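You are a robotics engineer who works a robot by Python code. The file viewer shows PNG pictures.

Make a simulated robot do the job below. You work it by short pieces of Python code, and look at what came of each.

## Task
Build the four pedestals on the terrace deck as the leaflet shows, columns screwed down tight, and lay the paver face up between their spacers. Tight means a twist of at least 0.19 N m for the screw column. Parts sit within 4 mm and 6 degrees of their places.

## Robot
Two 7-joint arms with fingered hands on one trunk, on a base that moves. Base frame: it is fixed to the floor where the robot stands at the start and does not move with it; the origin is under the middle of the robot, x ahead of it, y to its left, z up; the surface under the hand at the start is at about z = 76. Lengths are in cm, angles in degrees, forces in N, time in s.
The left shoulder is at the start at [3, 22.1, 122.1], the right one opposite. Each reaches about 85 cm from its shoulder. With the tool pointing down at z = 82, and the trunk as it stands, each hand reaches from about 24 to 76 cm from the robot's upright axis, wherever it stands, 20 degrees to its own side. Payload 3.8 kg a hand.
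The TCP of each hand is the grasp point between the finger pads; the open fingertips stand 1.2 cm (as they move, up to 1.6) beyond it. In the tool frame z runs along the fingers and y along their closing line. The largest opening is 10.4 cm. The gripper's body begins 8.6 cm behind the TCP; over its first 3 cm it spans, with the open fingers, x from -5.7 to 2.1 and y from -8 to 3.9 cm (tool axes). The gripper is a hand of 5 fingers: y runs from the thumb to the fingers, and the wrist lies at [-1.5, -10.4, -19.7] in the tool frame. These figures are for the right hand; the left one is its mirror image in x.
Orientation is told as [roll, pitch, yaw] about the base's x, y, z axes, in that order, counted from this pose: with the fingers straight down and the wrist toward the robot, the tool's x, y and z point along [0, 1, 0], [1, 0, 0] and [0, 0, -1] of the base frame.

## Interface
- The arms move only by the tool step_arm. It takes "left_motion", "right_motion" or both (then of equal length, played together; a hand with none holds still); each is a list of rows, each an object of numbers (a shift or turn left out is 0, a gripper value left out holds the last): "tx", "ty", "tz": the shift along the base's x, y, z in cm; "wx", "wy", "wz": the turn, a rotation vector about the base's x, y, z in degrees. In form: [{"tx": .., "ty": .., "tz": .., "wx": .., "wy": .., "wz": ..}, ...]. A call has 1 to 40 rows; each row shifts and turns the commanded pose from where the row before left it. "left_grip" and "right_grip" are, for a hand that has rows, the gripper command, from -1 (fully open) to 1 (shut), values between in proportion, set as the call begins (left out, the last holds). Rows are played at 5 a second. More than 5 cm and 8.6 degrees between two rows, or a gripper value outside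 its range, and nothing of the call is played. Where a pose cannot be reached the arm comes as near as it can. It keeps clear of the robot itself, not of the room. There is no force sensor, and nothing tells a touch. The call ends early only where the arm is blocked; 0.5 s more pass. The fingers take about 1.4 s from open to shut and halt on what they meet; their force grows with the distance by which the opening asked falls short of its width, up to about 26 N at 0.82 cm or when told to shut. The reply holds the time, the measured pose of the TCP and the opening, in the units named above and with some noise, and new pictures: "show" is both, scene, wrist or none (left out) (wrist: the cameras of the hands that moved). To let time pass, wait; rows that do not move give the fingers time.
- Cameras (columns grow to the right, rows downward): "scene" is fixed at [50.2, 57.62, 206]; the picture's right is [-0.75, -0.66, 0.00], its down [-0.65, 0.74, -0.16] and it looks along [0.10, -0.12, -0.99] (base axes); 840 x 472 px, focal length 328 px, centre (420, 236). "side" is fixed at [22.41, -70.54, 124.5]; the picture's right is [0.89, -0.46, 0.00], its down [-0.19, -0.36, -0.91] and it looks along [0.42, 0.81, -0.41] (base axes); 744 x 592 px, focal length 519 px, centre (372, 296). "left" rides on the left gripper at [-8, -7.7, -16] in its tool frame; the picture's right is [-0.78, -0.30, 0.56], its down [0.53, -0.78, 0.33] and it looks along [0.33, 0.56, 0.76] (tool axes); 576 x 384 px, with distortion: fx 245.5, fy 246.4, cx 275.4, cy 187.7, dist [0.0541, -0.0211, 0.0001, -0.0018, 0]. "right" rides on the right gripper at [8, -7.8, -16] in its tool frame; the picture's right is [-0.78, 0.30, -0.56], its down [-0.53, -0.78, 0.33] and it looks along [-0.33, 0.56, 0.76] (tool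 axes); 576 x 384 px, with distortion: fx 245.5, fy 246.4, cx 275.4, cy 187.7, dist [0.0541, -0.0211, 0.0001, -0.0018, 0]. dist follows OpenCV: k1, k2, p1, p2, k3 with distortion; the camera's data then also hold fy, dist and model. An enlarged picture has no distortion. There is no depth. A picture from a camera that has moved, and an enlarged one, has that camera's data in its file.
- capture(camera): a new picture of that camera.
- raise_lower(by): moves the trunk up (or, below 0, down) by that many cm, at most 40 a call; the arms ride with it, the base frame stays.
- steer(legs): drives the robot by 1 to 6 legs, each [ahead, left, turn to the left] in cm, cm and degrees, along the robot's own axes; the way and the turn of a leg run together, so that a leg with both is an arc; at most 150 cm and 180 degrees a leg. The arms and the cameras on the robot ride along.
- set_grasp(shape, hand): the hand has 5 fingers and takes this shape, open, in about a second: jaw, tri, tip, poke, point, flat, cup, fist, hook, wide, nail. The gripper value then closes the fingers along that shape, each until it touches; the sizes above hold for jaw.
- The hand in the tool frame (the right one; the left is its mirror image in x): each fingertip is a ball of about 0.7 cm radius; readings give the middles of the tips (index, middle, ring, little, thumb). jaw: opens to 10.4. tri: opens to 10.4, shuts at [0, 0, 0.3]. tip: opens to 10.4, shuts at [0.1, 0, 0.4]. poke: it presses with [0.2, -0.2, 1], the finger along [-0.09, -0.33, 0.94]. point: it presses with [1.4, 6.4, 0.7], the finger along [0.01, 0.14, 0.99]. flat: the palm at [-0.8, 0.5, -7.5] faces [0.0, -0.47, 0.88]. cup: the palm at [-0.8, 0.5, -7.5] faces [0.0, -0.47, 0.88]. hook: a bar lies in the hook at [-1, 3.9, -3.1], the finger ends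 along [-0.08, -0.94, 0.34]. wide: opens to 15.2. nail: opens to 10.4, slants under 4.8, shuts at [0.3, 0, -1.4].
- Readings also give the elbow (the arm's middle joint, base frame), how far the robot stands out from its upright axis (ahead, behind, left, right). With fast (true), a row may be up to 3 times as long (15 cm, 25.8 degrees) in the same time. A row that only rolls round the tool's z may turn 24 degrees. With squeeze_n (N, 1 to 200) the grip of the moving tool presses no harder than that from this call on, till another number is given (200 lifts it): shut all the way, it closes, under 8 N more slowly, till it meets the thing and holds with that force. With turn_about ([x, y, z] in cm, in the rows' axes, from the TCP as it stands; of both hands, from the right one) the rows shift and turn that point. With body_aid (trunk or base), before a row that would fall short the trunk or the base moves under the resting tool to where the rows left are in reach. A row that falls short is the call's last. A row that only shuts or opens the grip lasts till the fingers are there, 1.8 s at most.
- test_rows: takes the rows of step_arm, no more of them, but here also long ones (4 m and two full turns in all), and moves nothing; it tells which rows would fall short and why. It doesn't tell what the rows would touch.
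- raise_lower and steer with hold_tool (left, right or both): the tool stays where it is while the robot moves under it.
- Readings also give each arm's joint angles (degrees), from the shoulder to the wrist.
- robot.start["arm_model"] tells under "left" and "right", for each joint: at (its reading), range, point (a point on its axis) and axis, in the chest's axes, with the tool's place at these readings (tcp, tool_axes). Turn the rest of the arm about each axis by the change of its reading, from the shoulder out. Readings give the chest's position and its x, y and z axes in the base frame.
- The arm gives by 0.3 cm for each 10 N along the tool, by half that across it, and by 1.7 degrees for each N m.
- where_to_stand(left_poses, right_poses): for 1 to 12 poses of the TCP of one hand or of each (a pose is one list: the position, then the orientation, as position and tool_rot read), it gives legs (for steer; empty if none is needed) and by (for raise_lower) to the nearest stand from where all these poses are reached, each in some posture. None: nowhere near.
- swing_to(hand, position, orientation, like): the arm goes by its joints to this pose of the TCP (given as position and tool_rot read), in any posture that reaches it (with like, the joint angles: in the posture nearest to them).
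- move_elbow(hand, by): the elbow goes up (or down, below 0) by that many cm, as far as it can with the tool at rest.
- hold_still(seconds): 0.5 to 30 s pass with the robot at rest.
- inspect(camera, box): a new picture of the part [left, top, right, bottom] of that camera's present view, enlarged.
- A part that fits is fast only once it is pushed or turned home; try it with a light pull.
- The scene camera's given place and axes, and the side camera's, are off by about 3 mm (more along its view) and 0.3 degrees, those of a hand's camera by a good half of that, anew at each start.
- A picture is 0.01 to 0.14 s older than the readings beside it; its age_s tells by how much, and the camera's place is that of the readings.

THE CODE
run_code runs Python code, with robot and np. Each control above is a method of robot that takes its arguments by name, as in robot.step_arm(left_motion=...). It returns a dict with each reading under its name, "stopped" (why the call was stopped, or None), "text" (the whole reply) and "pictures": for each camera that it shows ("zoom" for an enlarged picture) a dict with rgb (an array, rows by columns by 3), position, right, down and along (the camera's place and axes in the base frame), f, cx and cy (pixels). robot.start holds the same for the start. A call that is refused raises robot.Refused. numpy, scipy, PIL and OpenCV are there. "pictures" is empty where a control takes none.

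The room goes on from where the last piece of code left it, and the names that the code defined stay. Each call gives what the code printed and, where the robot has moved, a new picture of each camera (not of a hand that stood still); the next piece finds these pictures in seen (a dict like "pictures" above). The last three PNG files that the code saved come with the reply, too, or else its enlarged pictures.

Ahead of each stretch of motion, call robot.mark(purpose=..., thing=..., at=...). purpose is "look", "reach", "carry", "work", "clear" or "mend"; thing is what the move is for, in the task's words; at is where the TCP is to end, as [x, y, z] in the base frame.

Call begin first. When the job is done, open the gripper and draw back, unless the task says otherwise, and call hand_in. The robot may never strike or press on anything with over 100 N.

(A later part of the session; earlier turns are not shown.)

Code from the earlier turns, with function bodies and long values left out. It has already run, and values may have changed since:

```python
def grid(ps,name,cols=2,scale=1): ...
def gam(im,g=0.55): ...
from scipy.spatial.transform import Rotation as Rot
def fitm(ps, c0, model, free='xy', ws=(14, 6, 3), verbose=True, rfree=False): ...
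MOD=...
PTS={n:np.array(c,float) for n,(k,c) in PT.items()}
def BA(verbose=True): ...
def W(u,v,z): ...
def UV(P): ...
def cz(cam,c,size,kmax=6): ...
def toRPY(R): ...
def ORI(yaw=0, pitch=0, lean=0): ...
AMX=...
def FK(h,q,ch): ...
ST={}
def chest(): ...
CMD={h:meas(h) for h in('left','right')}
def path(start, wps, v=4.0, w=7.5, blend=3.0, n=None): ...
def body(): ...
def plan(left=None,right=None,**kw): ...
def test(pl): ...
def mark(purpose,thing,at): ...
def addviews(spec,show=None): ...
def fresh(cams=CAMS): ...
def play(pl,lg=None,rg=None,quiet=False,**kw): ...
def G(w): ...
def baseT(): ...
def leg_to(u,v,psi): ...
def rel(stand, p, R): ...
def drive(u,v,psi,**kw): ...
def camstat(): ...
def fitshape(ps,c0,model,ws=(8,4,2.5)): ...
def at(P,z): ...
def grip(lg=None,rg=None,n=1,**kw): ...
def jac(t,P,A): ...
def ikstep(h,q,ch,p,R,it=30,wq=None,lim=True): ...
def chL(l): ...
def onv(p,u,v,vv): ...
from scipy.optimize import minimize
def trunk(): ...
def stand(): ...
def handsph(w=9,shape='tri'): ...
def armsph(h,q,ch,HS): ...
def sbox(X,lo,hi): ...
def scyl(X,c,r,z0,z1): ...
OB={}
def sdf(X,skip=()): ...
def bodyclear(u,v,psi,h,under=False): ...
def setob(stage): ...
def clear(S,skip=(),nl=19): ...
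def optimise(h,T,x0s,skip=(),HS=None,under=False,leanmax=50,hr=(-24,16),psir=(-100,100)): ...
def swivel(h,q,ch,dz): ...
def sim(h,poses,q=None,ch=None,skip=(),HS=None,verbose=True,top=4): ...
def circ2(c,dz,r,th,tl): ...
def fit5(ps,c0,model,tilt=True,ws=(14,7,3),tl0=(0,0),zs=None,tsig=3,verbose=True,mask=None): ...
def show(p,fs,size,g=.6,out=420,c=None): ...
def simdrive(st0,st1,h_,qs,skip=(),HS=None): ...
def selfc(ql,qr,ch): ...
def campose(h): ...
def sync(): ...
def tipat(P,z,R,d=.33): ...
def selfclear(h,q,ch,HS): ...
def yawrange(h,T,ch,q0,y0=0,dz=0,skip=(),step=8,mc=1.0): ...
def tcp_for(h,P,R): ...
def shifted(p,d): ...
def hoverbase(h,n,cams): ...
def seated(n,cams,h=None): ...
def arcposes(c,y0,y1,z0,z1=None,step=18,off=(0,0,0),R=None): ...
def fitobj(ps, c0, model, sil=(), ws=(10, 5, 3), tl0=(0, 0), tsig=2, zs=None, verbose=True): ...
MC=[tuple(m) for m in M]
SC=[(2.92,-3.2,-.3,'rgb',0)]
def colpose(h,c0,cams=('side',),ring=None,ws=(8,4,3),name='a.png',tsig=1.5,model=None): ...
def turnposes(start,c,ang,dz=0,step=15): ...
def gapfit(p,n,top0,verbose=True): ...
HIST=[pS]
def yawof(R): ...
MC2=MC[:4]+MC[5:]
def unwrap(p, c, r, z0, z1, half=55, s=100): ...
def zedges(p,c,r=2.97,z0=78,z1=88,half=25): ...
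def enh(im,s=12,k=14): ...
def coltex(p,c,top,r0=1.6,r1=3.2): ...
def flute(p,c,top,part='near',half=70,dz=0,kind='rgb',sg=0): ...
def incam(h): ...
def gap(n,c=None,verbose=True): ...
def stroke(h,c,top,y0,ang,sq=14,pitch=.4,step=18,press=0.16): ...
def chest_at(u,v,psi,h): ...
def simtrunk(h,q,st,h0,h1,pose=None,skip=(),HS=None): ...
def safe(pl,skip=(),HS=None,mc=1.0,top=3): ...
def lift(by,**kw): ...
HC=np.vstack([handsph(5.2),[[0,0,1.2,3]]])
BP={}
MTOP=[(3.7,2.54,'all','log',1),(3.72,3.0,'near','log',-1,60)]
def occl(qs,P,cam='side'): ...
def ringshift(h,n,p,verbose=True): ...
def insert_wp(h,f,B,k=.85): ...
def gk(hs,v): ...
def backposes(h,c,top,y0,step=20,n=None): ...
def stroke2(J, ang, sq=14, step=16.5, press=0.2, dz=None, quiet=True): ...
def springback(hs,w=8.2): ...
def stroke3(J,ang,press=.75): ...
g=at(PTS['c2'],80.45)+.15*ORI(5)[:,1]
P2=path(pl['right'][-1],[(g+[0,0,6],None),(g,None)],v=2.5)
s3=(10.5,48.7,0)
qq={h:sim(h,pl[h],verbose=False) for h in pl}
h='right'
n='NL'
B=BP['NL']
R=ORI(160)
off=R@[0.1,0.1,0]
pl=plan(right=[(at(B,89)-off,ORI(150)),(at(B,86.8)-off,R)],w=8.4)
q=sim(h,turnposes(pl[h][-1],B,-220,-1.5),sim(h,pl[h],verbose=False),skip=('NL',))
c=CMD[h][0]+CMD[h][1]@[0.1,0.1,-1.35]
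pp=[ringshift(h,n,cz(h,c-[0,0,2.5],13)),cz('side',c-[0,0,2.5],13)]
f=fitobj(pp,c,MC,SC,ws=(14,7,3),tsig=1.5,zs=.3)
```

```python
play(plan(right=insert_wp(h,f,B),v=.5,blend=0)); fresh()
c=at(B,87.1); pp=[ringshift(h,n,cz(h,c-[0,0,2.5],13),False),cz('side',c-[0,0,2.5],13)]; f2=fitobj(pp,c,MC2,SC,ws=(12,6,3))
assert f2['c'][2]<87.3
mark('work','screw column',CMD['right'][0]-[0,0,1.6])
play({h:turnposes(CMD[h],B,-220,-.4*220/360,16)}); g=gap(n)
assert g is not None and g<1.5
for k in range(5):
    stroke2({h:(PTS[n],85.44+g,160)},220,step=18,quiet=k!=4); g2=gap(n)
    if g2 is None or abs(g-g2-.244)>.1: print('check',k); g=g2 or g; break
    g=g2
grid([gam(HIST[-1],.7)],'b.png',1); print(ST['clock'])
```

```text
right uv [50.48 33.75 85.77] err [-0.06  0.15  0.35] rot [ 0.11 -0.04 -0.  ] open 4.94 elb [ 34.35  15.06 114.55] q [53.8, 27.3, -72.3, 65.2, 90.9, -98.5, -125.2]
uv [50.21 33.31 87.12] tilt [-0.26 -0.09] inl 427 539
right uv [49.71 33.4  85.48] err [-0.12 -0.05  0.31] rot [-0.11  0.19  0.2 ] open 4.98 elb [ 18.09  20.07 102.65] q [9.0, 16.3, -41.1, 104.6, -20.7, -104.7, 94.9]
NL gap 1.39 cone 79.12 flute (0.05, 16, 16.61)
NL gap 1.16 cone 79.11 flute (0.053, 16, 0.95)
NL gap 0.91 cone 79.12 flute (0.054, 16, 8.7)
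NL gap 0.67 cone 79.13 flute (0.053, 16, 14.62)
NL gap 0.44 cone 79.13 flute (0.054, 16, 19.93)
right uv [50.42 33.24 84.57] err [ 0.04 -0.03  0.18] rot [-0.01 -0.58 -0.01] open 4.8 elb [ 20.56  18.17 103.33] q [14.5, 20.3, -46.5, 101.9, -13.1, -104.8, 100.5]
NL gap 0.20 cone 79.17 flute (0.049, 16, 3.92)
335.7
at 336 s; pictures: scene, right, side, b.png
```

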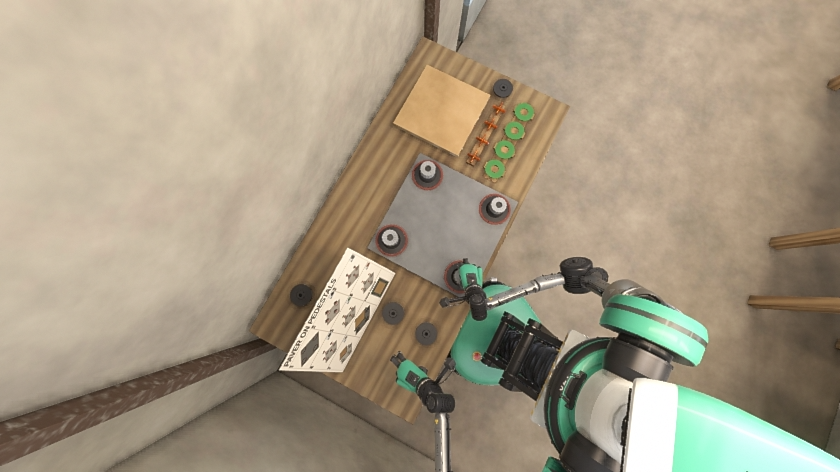

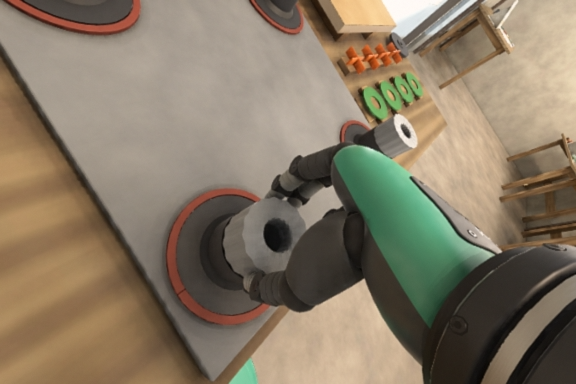

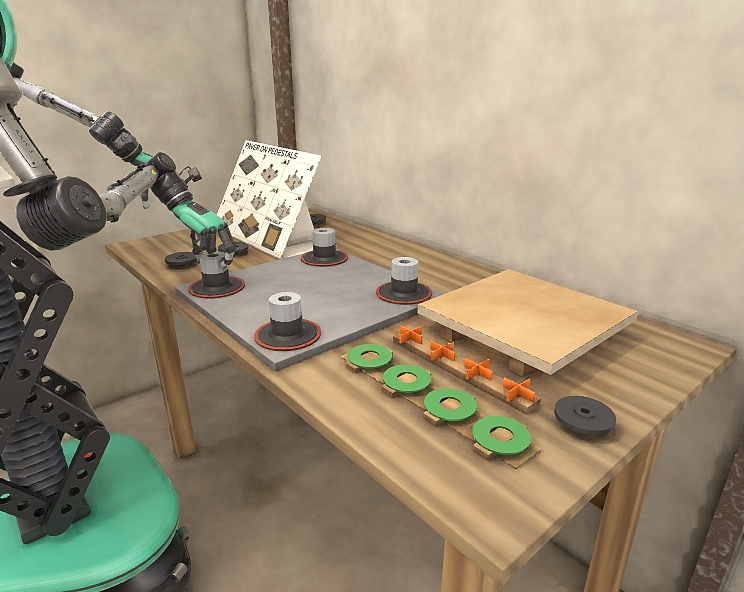

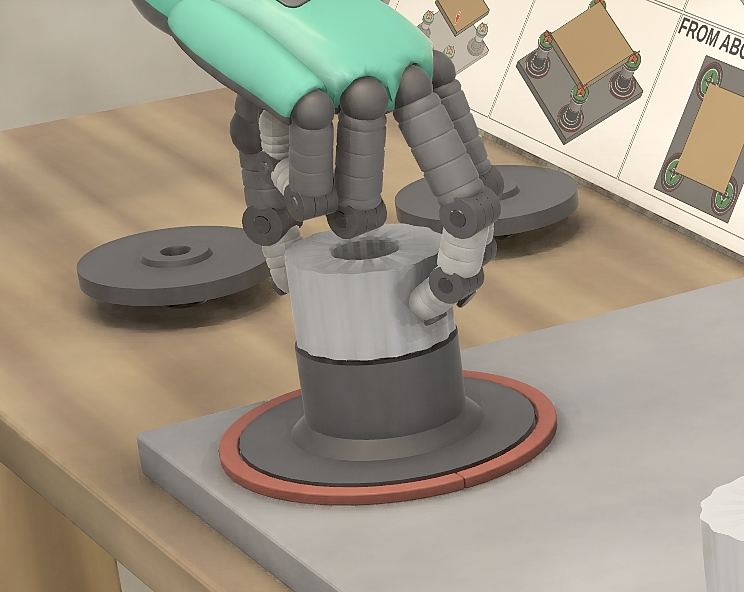

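```python
stroke2({h:(PTS[n],85.75,160)},205,sq=26,step=12,press=.9,dz=-.16,quiet=False); print(ST['right_fingertips'])
gap(n); TQ=springback(('right',),8.2); gap(n)
sync(); f=colpose('right',at(PTS[n],85.5),ring=n,ws=(10,5,3),model=MC2)
```

```text
right uv [50.43 33.31 84.29] err [0.   0.01 0.65] rot [ 0.07 -0.21  0.99] open 4.22 elb [ 20.77  14.24 104.95] q [16.2, 29.0, -51.9, 106.7, -7.4, -95.8, 93.7]
[[0.83, 2.74, 0.43], [-0.79, 2.84, 0.37], [-2.48, -0.47, -6.48], [-3.68, -0.58, -7.1], [-0.14, -3.63, 0.38]]
NL gap 0.05 cone 79.12 flute (0.051, 16, 7.39)
right uv [50.5  33.43 83.68] err [0.07 0.13 0.04] rot [0.21 0.21 0.49] open 8.09 elb [ 20.84  14.74 105.05] q [16.1, 28.3, -52.1, 105.6, -7.5, -95.7, 94.4]
right spring-back 0.50 0.67 deg -> 0.34 N m
NL gap 0.04 cone 79.13 flute (0.05, 16, 7.32)
uv [50.31 33.59 85.49] tilt [ 0.03 -0.15] inl 380 500
at 348 s; pictures: scene, right, side, a.png
```

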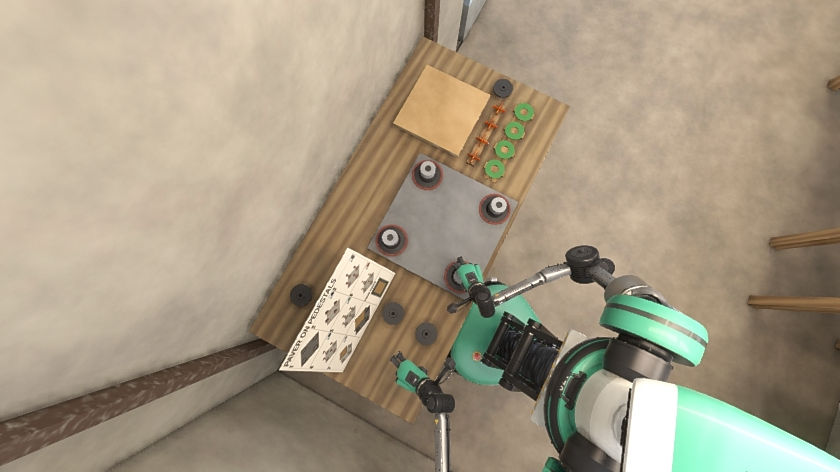

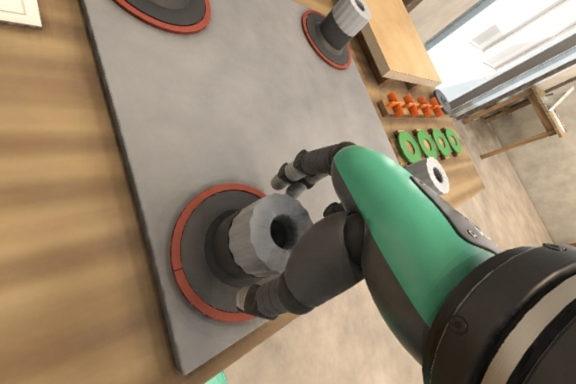

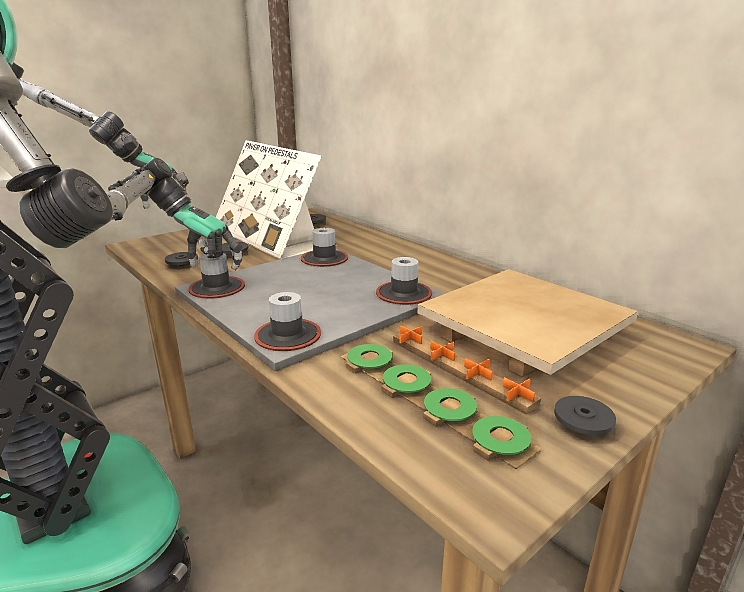

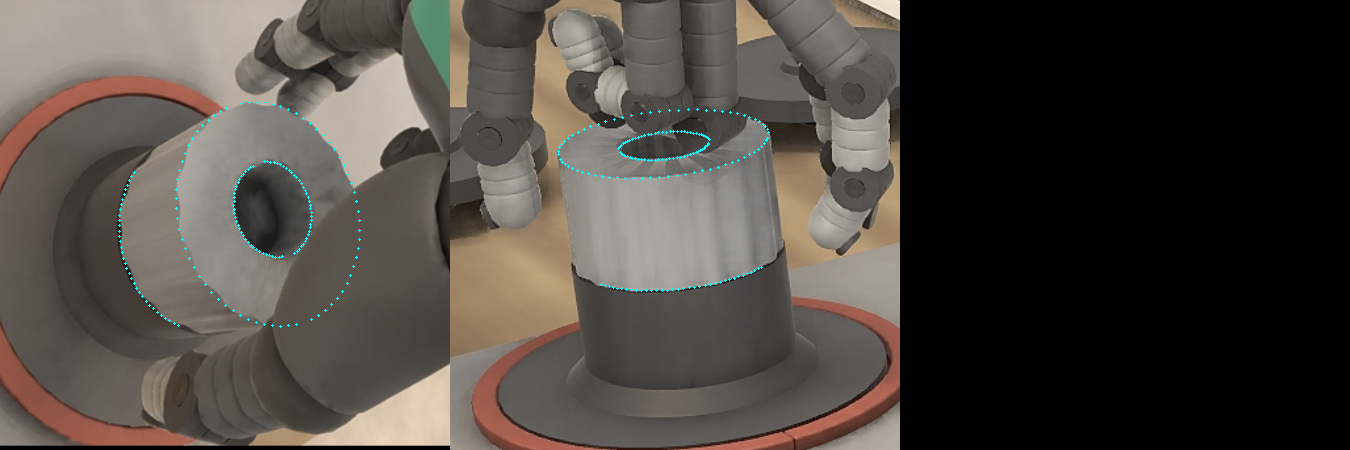

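```python
stroke3({'right':(PTS['NL'],85.8,20)},55,press=1.2)
gap(n); TQ=springback(('right',),8.2); gap(n); sync()
fresh(); CP={}
for m in('NR','FR','FL','NL'):
    pp=[cz(c,at(PTS[m],83),13) for c in(('scene','side') if m!='NL' else('right','side'))]
    if m=='NL': pp[0]=ringshift('right',m,pp[0])
    f=fitobj(pp,at(PTS[m],85.49),MC2,SC,ws=(8,4,3),tsig=.01,zs=.03); CP[m]=f['c']; print(m,UV(f['c']-PTS[m]))
grid([gam(HIST[-1],.7)],'b.png',1)
```

```text
right uv [50.73 33.56 84.41] err [0.27 0.23 0.88] rot [-0.21 -0.83  0.69] open 4.26 elb [ 20.05  12.64 105.4 ] q [15.8, 32.2, -52.7, 109.1, -6.8, -89.6, 87.6]
[[[1.02, 2.48, 0.37], [-0.77, 2.89, 0.27], [-2.46, -0.53, -6.54], [-3.64, -0.56, -6.93], [-1.21, -3.7, 0.02]]]
NL gap 0.04 cone 79.06 flute (0.05, 16, 12.76)
right uv [50.31 33.55 83.45] err [-0.14  0.22 -0.08] rot [-0.06 -0.08 -0.31] open 8.22 elb [ 19.93  12.93 105.32] q [15.2, 31.9, -52.9, 108.0, -6.9, -89.4, 88.6]
right spring-back 1.00 1.03 deg -> 0.60 N m
NL gap 0.04 cone 79.07 flute (0.049, 16, 12.72)
uv [50.21  3.14 85.5 ] tilt [-0.  0.] inl 534 564
NR [-0.04  0.11  7.14]
uv [80.67  2.89 85.51] tilt [-0.  0.] inl 541 562
FR [-0.01 -0.09  7.15]
uv [80.75 33.34 85.51] tilt [-0.  0.] inl 526 562
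FL [ 0.04 -0.07  7.15]
right ring shift [ 0.13 -0.21 -0.  ] 55 75
uv [50.21 33.48 85.49] tilt [-0. -0.] inl 387 488
NL [-0.08  0.03  7.13]
at 356 s; pictures: scene, right, side, b.png
```

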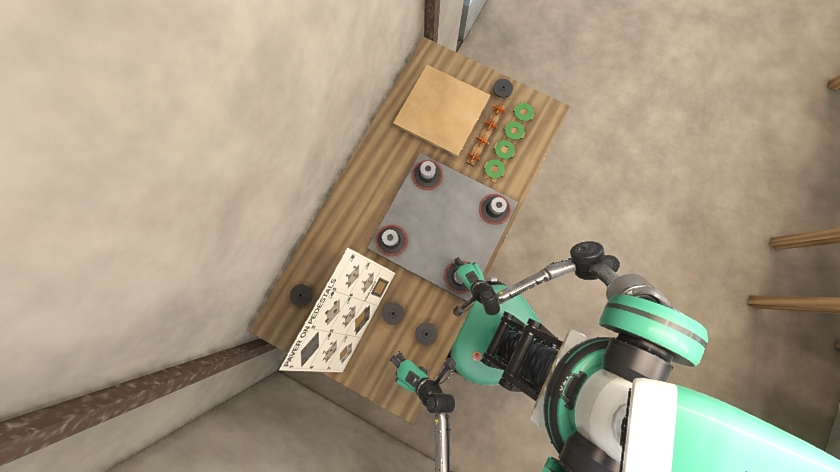

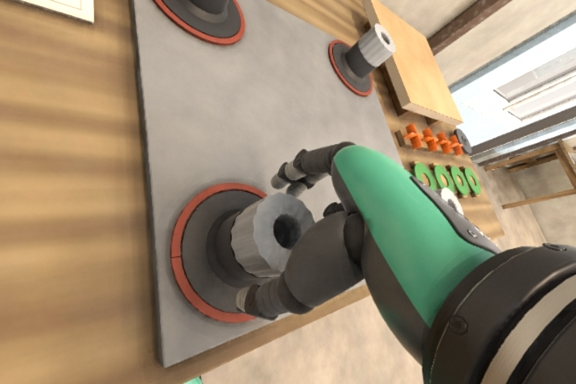

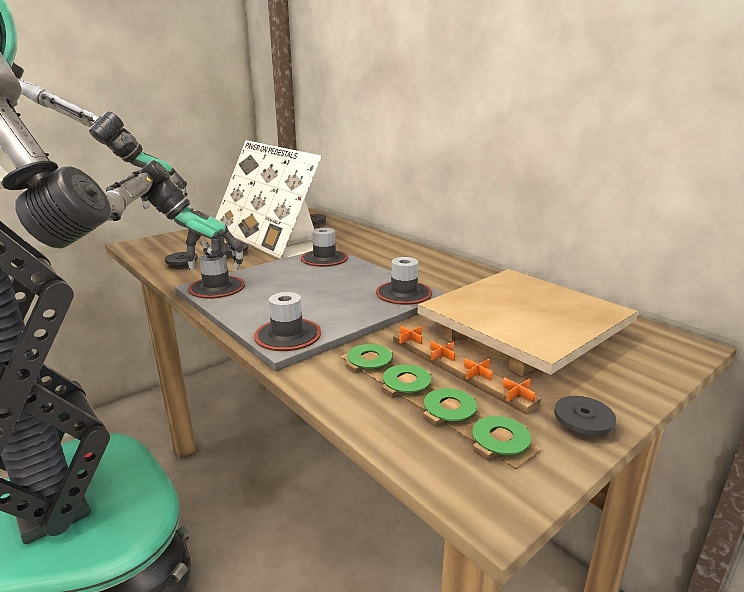

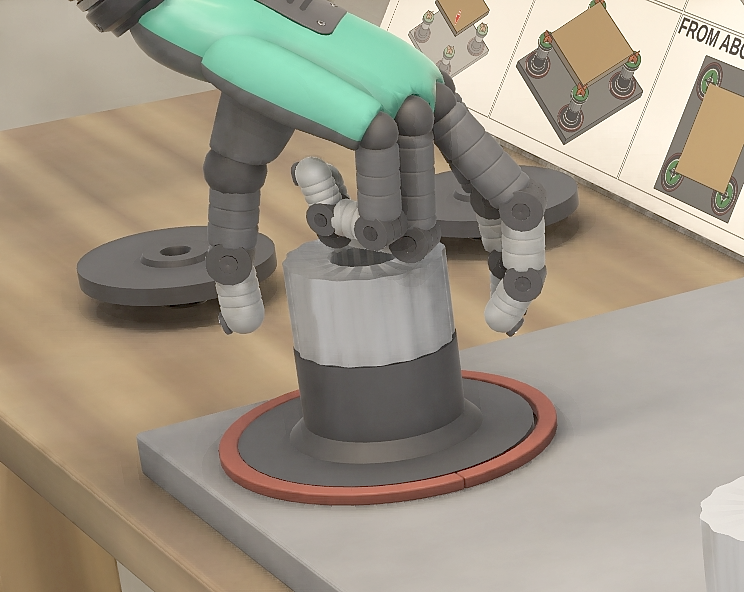

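```python
def optimise2(h,T,lean,x0s,HS,umax=26.5,hr=(-22,-19),psir=(-100,100)):
    rng=AMX[h]['rng']; out=[]
    def ev(x): return armsph(h,x[:7]*30,chest_at(*(x[7:11]*30)),HS)
    def eq(x):
        S,t,R,P=ev(x); return np.r_[(t+.35*R[:,2]-T)/5,R[2,1]*5,(-R[2,0]-np.sin(np.radians(lean)))*5]
    def ineq(x):
        S,t,R,P=ev(x); C=clear(S); return np.r_[np.concatenate([np.sort(d)[:3] for k,d in C.items() if k not in('table','wall')])-x[11],np.sort(C['table'])[:2]-1.5,np.sort(C['wall'])[:2]-1.5,bodyclear(*(x[7:11]*30),True)-2.5]
    bd=[((a+8)/30,(b-8)/30) for a,b in rng]+[(-1,umax/30),(-2,4),(psir[0]/30,psir[1]/30),(hr[0]/30,hr[1]/30),(-20,20)]; bd[3]=(28/30,138/30)
    for st,yaw,q0 in x0s:
        q,e,P=ikstep(h,q0,chest_at(*st),T,ORI(yaw,0,lean),it=40)
        x0=np.clip(np.r_[q/30,np.array(st)/30,0],[b[0] for b in bd],[b[1] for b in bd])
        s=minimize(lambda x:-x[11],x0,method='SLSQP',bounds=bd,constraints=[dict(type='eq',fun=eq),dict(type='ineq',fun=ineq)],options=dict(maxiter=100))
        S,t,R,P=ev(s.x); C=clear(S); print(h,lean,'clr %.1f'%s.x[11],'eq %.2f'%abs(eq(s.x)).max(),'stand',(s.x[7:11]*30).round(1),'yaw %.0f'%yawof(R),'q',(s.x[:7]*30).round(0),'el',UV(P[3]).round(0),'wr',UV(P[5]).round(0),{k:(round(float(d.min()),1),int(d.argmin())) for k,d in C.items() if d.min()<s.x[11]+.3})
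OB.clear()
for m in('FR','FL','NR'): OB[m]=(UV(PTS[m]),3.0,77,85.5)
OB['NL']=(UV(PTS['NL']),4.2,77,86.6)
T4=at(PTS['h4'],77.75); HH=handsph(10.4)
for lean in(-20,-25,-30,-35):
    optimise2('right',T4,lean,[((26,14,85,-21),30,np.array([55,84,-34,60,92,-38,43.]))],HH)
for lean in(-30,-45):
    optimise2('left',T4,lean,[((26,25,-90,-21),30,np.array([90,110,-120,50,30,-50,60.])),((26,25,-90,-21),30,np.array([100,100,-60,40,0,-70,90.]))],HH)
```

```text
right -20 clr 1.8 eq 0.00 stand [ 26.5  22.4  82.8 -21.7] yaw 50 q [ 33.  83.  -3.  60.  96. -56.   6.] el [79. 31. 94.] wr [101.  55.  96.] {'leaf': (1.8, 10), 'FL': (1.8, 5), 'NL': (1.8, 0)}
right -25 clr 2.4 eq 0.00 stand [ 26.5  22.3  82.8 -21.2] yaw 49 q [ 32.  83.  -5.  57. 103. -54.   4.] el [79. 30. 95.] wr [102.  54.  95.] {'leaf': (2.4, 10), 'FL': (2.4, 5), 'NL': (2.4, 0)}
right -30 clr 3.0 eq 0.00 stand [ 26.5  18.9  82.8 -20.9] yaw 38 q [ 44.  82. -20.  60.  98. -46.  21.] el [79. 28. 95.] wr [100.  53.  94.] {'leaf': (3.0, 10), 'FL': (3.0, 5), 'NL': (3.0, 0)}
right -35 clr 3.8 eq 0.00 stand [ 26.5  18.   82.8 -20.4] yaw 36 q [ 50.  82. -29.  58. 105. -41.  21.] el [79. 27. 95.] wr [100.  52.  93.] {'wall': (3.3, 42), 'leaf': (3.8, 10), 'FL': (3.8, 5), 'NL': (3.8, 0)}
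left -30 clr -1.6 eq 0.00 stand [ 21.2  40.9 -64.2 -21.1] yaw 17 q [ 45. 128. -82.  81.  82. -43.  52.] el [ 66.  57. 112.] wr [94. 57. 96.] {'leaf': (-1.6, 14), 'wedge': (-1.6, 13)}
left -30 clr -2.0 eq 0.00 stand [ 23.3  52.1 -48.8 -19. ] yaw -97 q [  77.  113.  -83.   77.  156.  -51. -122.] el [ 63.  83. 106.] wr [94. 80. 96.] {'leaf': (-2.0, 13), 'wedge': (-2.0, 24)}
left -45 clr 0.4 eq 0.00 stand [ 25.7  27.3 -77.4 -22. ] yaw 33 q [  35.  108. -139.   49.  156.  -30.   17.] el [ 76.  31. 104.] wr [100.  52.  93.] {'leaf': (0.4, 10)}
left -45 clr -3.4 eq 0.00 stand [  5.5  39.  -58.8 -19. ] yaw -15 q [-33. 105. -26.  31. 126. -18. -10.] el [ 57.  51. 102.] wr [88. 59. 93.] {'wedge': (-3.4, 18)}
at 356 s; pictures: none, as the robot has not moved
```

```python
OB['NL']=(UV(PTS['NL']),3.0,77,85.5)
fresh(); addviews(dict(left='h2 h3')); BA(False)
for m in('h2','h3'): print(m,UV(PTS[m]))
for m in CP: print(m,UV(PTS[m]),UV(CP[m]))
OB['h2']=(UV(PTS['h2']),4.2,76,78.5)
g=at(PTS['h3'],78.1)+.1*ORI(0)[:,1]
mark('reach','pedestal head',g)
pl=plan(right=[(CMD['right'][0]+[0,0,5],None),(W(50,20,93),ORI(-10)),(W(48,2,94),ORI(15))],left=[(g+W(0,1,5),ORI(0)),(g+[0,0,2],None),(g,None)],v=3)
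assert safe(pl,skip=('NL',),HS=handsph(10.4))
play(pl,lg=-1); fresh()
grid([gam(cz('left',PTS['h3'],15),.7),gam(cz('side',PTS['h3'],14),.7)],'a.png',2)
p=cz('left',PTS['h3'],13); f=fitm([p],PTS['h3'],MOD['head'],ws=(10,5,2.5)); print(UV(f['c']-PTS['h3']),ST['left_fingertips'])
```

```text
h2 left [-0.01  0.26] 87 90 0.16 True
h3 left [-0.02  0.25] 70 90 0.39 True
h2 [66.85 57.93 78.09]
h3 [52.14 58.73 78.09]
NR [50.28  2.96 78.29] [50.21  3.14 85.5 ]
FR [80.76  2.9  78.29] [80.67  2.89 85.51]
FL [80.8  33.39 78.29] [80.75 33.34 85.51]
NL [50.33 33.43 78.29] [50.21 33.48 85.49]
left err 0.0 q [ 51.  39. -99.  99.   8. -59.  93.] margin 23 j4 el [ 31.  87. 114.] [('h2', (3.0, 32, 13)), ('table', (6.1, 27, 13)), ('wedge', (13.1, 37, 13))]
right err 0.0 q [-29. 123. -28. 106.  66.  13.  40.] margin 17 j4 el [ 22.   1. 142.] [('NR', (7.5, 33, 13)), ('deck', (10.7, 27, 0)), ('table', (12.9, 27, 0))]
left uv [52.23 58.66 77.97] err [-0.01 -0.08 -0.13] rot [-0.2   0.1   0.09] open 10.33 elb [ 31.1   86.76 114.  ] q [50.9, 39.1, -99.6, 98.5, 7.9, -58.6, 93.7]
right uv [48.11  1.85 93.96] err [ 0.11 -0.15 -0.04] rot [-0.22  0.04  0.19] open 8.19 elb [ 21.65   1.04 141.93] q [-29.3, 123.5, -27.7, 105.6, 66.0, 13.1, 40.0]
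[36.93 69.22 78.09]  inl 55/58 med 0.35
[-0.16  0.04  0.  ] [[-0.93, 5.8, 0.3], [0.85, 5.9, 0.4], [2.54, -0.73, -5.61], [3.6, -0.77, -6.16], [-0.04, -5.89, 0.2]]
at 360 s; pictures: scene, right, left, side, a.png
```

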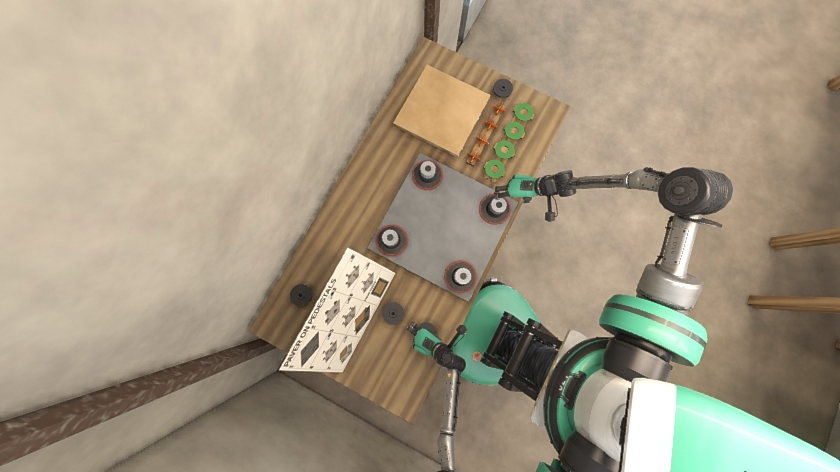

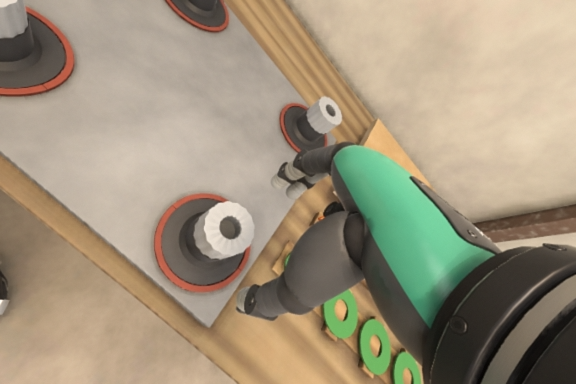

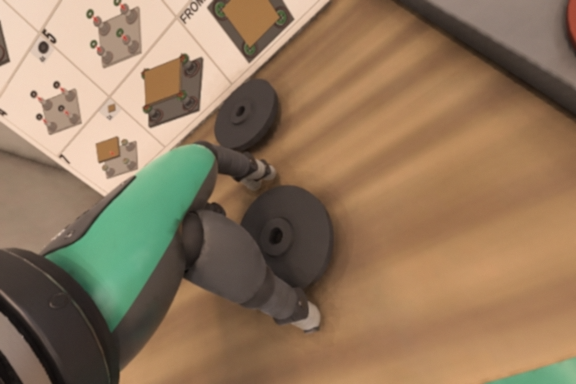

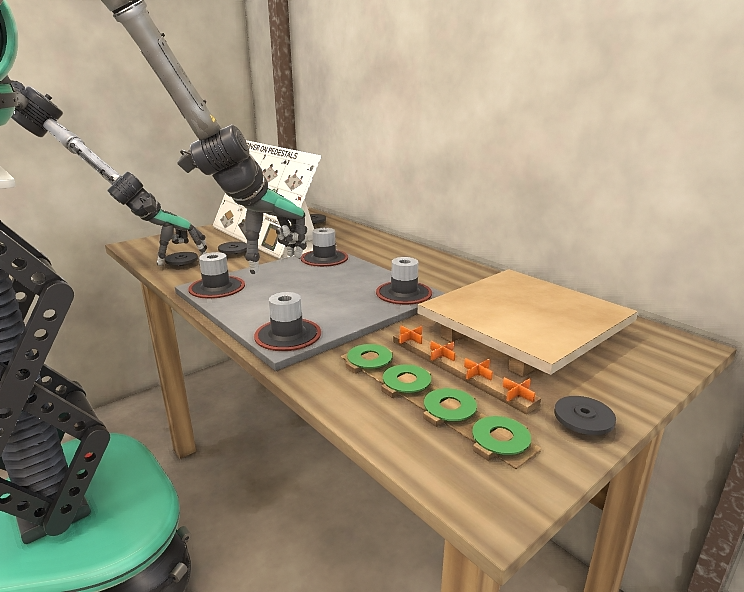

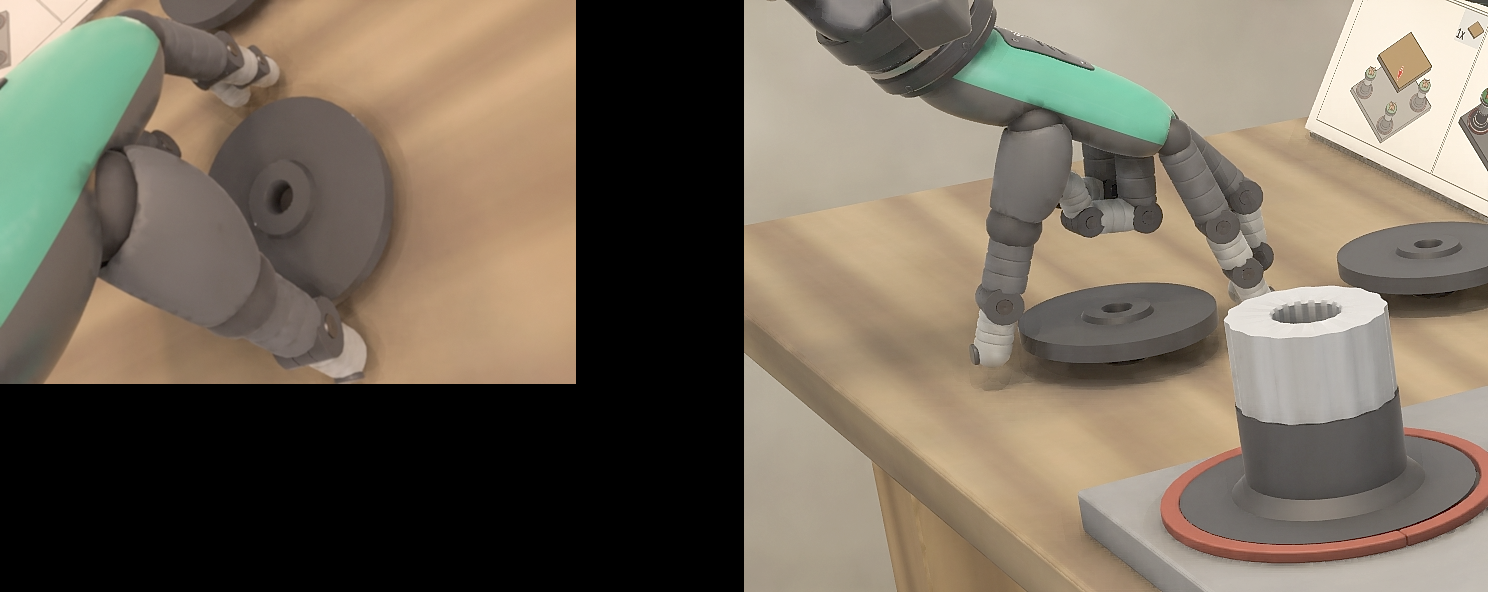

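```python
grip(lg=1,squeeze_n=10)
assert 7<ST['left_opening']<8.8
sync(); HD=np.vstack([handsph(7.8),[[0,0,.6,1.1]],[[3.4*np.cos(a),3.4*np.sin(a),.35,.8] for a in np.arange(0,6.2,.785)]])
mark('carry','pedestal head',at(PTS['NL'],86.3))
T0=at(PTS['NL'],88.4)+.2*ORI(-10)[:,1]
pl=plan(left=[(CMD['left'][0]+[0,0,4],None),(T0+W(0,11,2),ORI(-5)),(T0+[0,0,1],ORI(-10)),(T0,None)],v=3.5)
assert safe(pl,HS=HD,mc=.3); print(selfc(sim.last['qs'][-1],ST['right_joint angles'],chest()))
play(pl); fresh()
MHD=[(0,4.19,'far','log',1,100),(0,4.19,'near','log',-1,80),(-.8,4.19,'near','log',1,75),(.3,.66,'all','log',1),(.3,1.4,'near','log',-1,80)]
c=CMD['left'][0]+CMD['left'][1]@[0,-.2,0]; pp=[ringshift('left','NL',cz('left',c,13)),cz('side',c-[0,0,1],13),cz('right',c-[0,0,1],13)]
f=fitobj(pp[:2],c,MHD,ws=(14,7,3),tsig=2); fc=fitobj(pp[1:2],at(CP['NL'],85.45),MC2,SC,ws=(8,4,3),tsig=.01,zs=.01)
grid([show(p,[f,fc],13,g=.6,out=600,c=c-[0,0,1]) for p in pp],'a.png',3)
```

```text
left uv [52.21 58.68 77.97] err [-0.03 -0.05 -0.13] rot [-0.1   0.1   0.09] open 7.98 elb [ 31.1   86.76 114.  ] q [50.9, 39.1, -99.5, 98.5, 7.9, -58.6, 93.7]
left tips [[-0.86, 4.31, 0.42], [0.89, 4.29, 0.32], [2.54, -0.73, -5.61], [3.6, -0.77, -6.16], [0.03, -5.13, 0.3]]
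left err 0.0 q [ 58.   3. -95.  87.  20. -77.  85.] margin 25 j2 el [ 37.  69. 114.] [('NL', (1.2, 46, 10)), ('h2', (4.8, 32, 0)), ('table', (7.6, 27, 0))]
14.623720915656053
left uv [50.68 33.23 88.3 ] err [ 0.15 -0.16 -0.1 ] rot [ 0.08 -0.12  0.09] open 7.66 elb [ 36.78  68.49 113.74] q [57.6, 2.4, -94.8, 86.0, 19.5, -76.7, 84.8]
left ring shift [ 0.07  0.16 -0.  ] 50 73
uv [50.48 33.47 88.52] tilt [0.05 0.91] inl 458 511
uv [50.23 33.39 85.46] tilt [0. 0.] inl 246 278
at 364 s; pictures: scene, left, side, a.png
```

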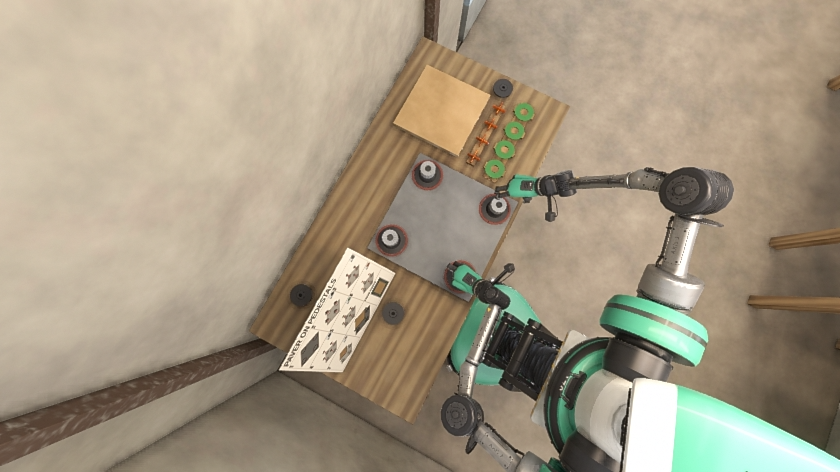

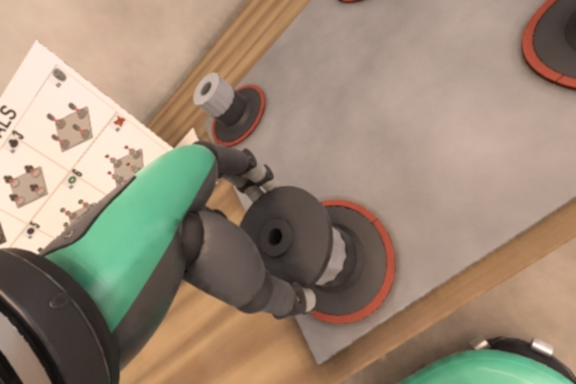

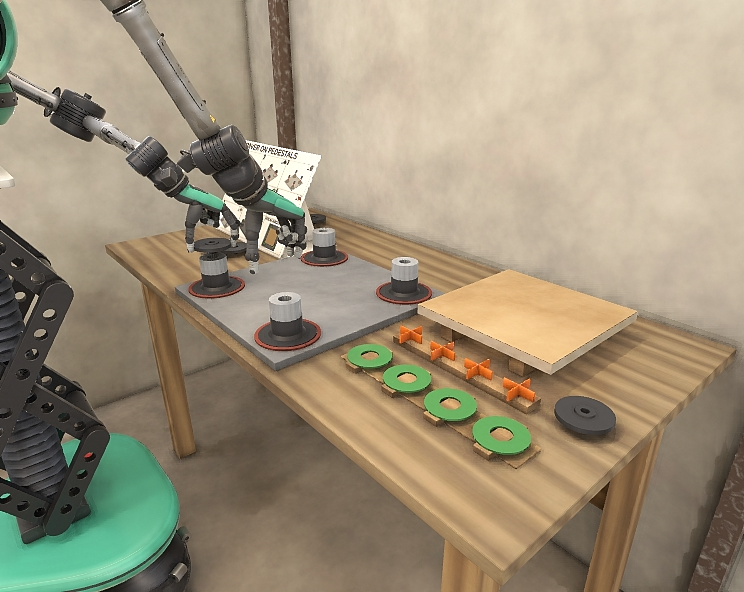

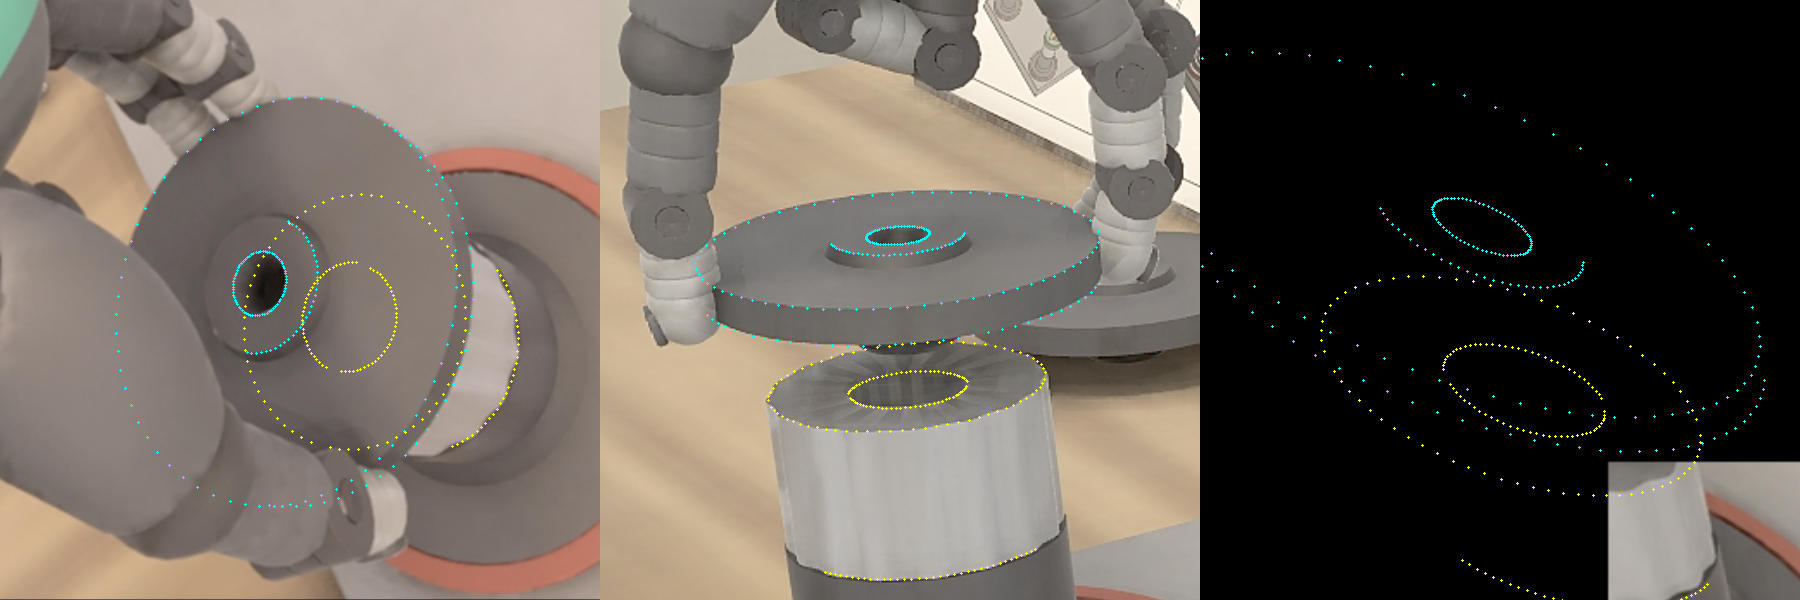

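```python
def put_wp(h,f,target,ztop,tipd,extra=.2,k=.8,first=.4):
    p0,R=CMD[h]; bot=f['c']-tipd*f['ax']; dR=Rot.from_rotvec([-f['tl'][0]*k,-f['tl'][1]*k,0]).as_matrix()
    p1=at(target,bot[2])+dR@(p0-bot); d=f['c'][2]-ztop+extra
    return [(p1-[0,0,min(first,d/2)],dR@R),(p1-[0,0,d],None)]
play(plan(left=put_wp('left',f,W(50.24,33.43,0),86.25,2.0),v=.55,blend=0)); fresh()
c=W(50.24,33.43,86.25); pp=[ringshift('left','NL',cz('left',c,13)),cz('side',c-[0,0,1],13)]
f=fitobj(pp,c,MHD,ws=(16,7,3),tsig=2); print(ST['left_fingertips'])
grid([show(p,[f],13,g=.6,out=500,c=c-[0,0,1]) for p in pp],'a.png',3)
```

```text
left uv [50.41 33.27 86.05] err [ 0.12 -0.09  0.12] rot [ 0.21 -0.01  0.09] open 7.77 elb [ 35.97  68.48 112.94] q [55.5, 1.6, -96.2, 83.1, 16.8, -74.5, 85.8]
left ring shift [ 0.08  0.02 -0.  ] 44 68
uv [50.27 33.5  86.24] tilt [0.5  0.37] inl 434 502
[[-0.83, 4.21, 0.39], [0.93, 4.28, 0.34], [2.48, -0.37, -6.52], [3.68, -0.56, -7.13], [-0.02, -4.91, 0.26]]
at 366 s; pictures: scene, left, side, a.png
```

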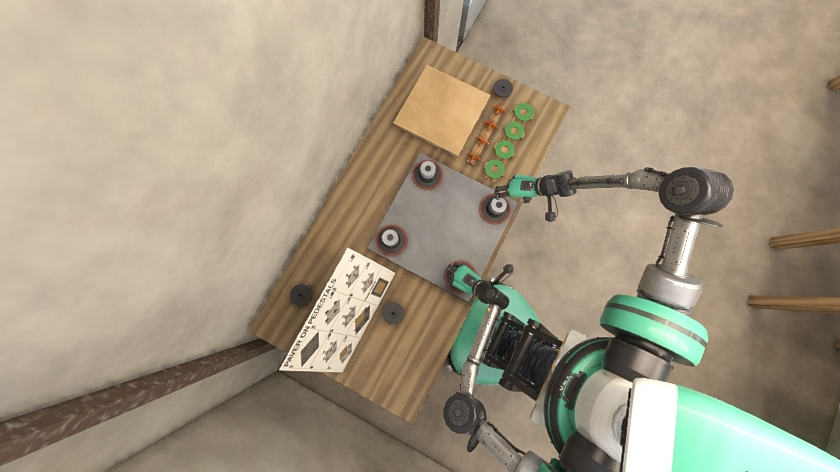

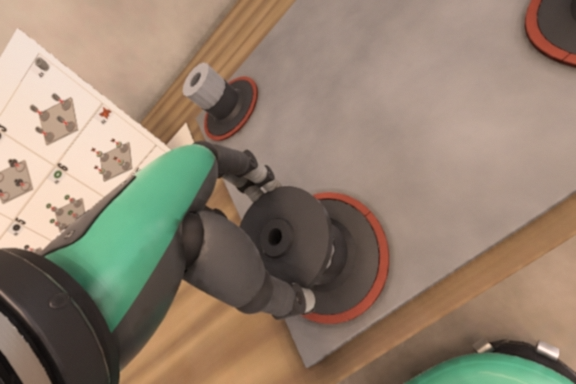

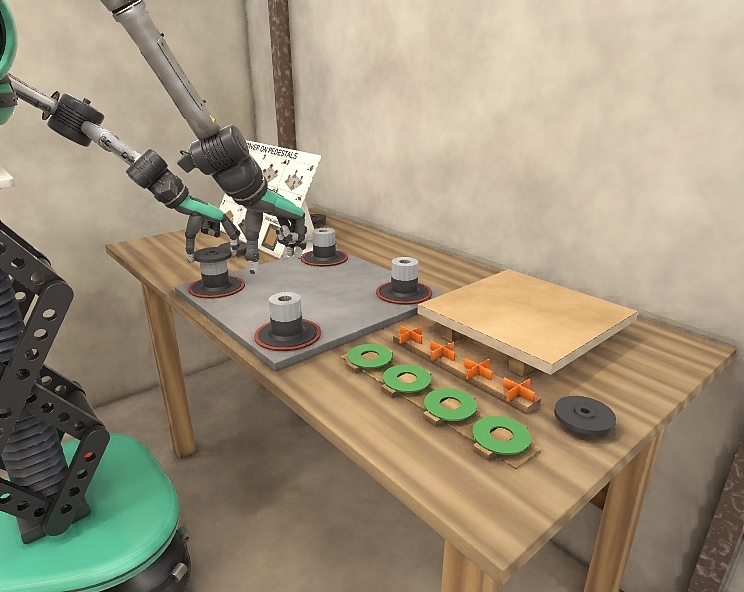

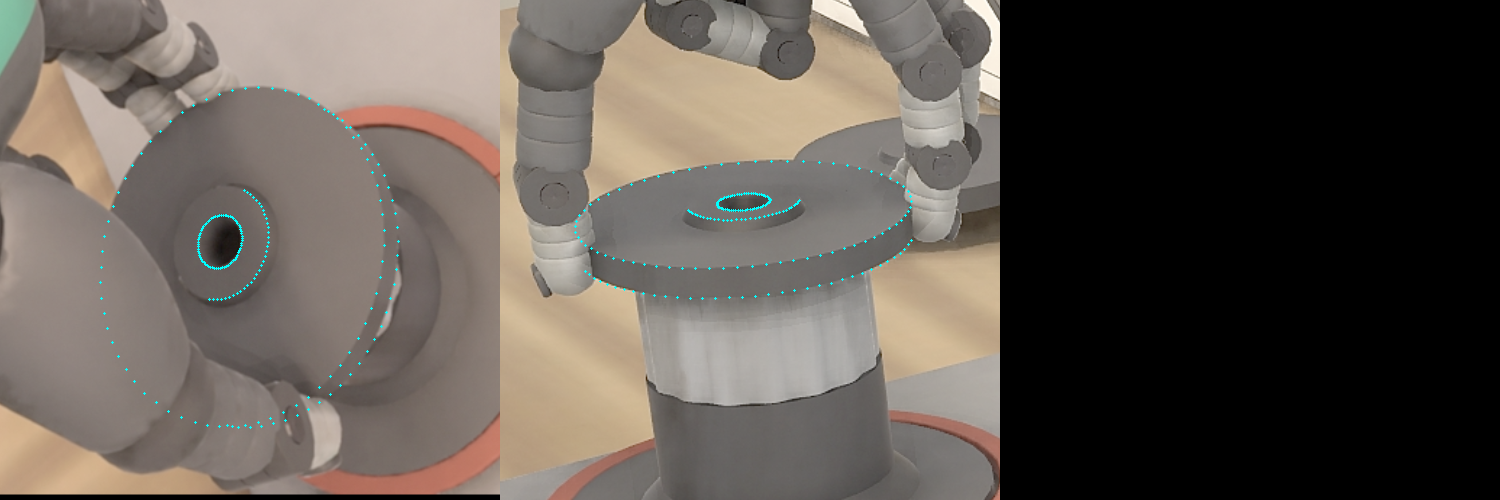

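```python
OB['NL']=(UV(PTS['NL']),4.2,77,86.6); OB.pop('h2')
s4=(26.3,19,83); H4=-21; ch4=chest_at(*s4,H4); R4=ORI(38,0,-30); g4=at(PTS['h4'],77.7)-.35*R4[:,2]
q4,e,P=ikstep('right',[44,82,-20,60,98,-46,21],ch4,g4,R4); print(q4,e,UV(P[3]))
T4t=(W(92,24,91),R4)
back=[(g4+[0,0,3],None),(g4+W(0,-14,4),None),(W(99,38,87),None),T4t]
Pb=path((g4,R4),back,v=2.5); qt=sim('right',Pb,q4,ch4,HS=HH,top=6); print([selfclear('right',a,ch4,HH)[0].round(1) for a in sim.last['qs'][::4]])
for a,pp_ in list(zip(sim.last['qs'],Pb))[::3]: print(UV(pp_[0]).round(0),UV(FK('right',a,ch4)[2][3]).round(0),a.round(0))
simdrive(stand(),s4,H4,{'right':qt},HS=HH)
q8=simtrunk('right',qt,stand(),H4,8,HS=HH); print(UV(rel(s4,*T4t)[0]),toRPY(rel(s4,*T4t)[1]))
```

```text
[ 44.64  81.72 -19.65  58.11  98.24 -46.61  19.58] 0.00013927704224097625 [78.83 28.19 94.7 ]
right err 0.0 q [ 148.  145.  -65.   97.   93. -104.    4.] margin 1 j2 el [66.  6. 85.] [('deck', (1.1, 5, 21)), ('leaf', (2.6, 11, 1)), ('NL', (2.9, 0, 21)), ('FL', (3.0, 5, 0)), ('wall', (3.2, 42, 5)), ('table', (3.3, 5, 21))]
[np.float64(5.0), np.float64(5.4), np.float64(5.4), np.float64(5.1), np.float64(4.3), np.float64(1.4)]
[102.  68.  79.] [79. 28. 95.] [ 46.  82. -19.  58.  97. -48.  20.]
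[102.  63.  81.] [ 78.  24. 104.] [ 38. 104. -39.  68. 135. -35.   9.]
[102.  56.  82.] [ 77.  19. 107.] [ 54. 115. -62.  77. 151. -33.  -4.]
[101.  49.  84.] [ 74.  15. 109.] [ 64. 125. -73.  84. 157. -36. -11.]
[100.  42.  86.] [ 71.  11. 110.] [ 71. 134. -79.  88. 159. -41. -16.]
[98. 35. 88.] [ 67.   7. 111.] [ 76. 144. -83.  92. 160. -47. -21.]
[95. 29. 90.] [67.  5. 89.] [138. 144. -73.  96. 100. -88.   6.]
[92. 24. 91.] [66.  6. 85.] [ 148.  145.  -65.   97.   93. -104.    4.]
drive [-2.7  3.6  8.8 49.3] [('r:NR', (-4.4, 5, np.float64(0.64))), ('r:deck', (1.1, 5, np.float64(1.0))), ('r:NL', (2.9, 0, np.float64(1.0))), ('r:table', (3.3, 5, np.float64(1.0)))]
trunk right err 12.0 [ 163.  146.  -89.   62.   68. -102.  -33.] [  5.   7. 109.] [('NL', (19.2, 0)), ('deck', (20.5, 0)), ('table', (20.8, 0))]
[ 23.06 -16.17  91.  ] [ 30.    0.  -32.1]
at 366 s; pictures: none, as the robot has not moved
```

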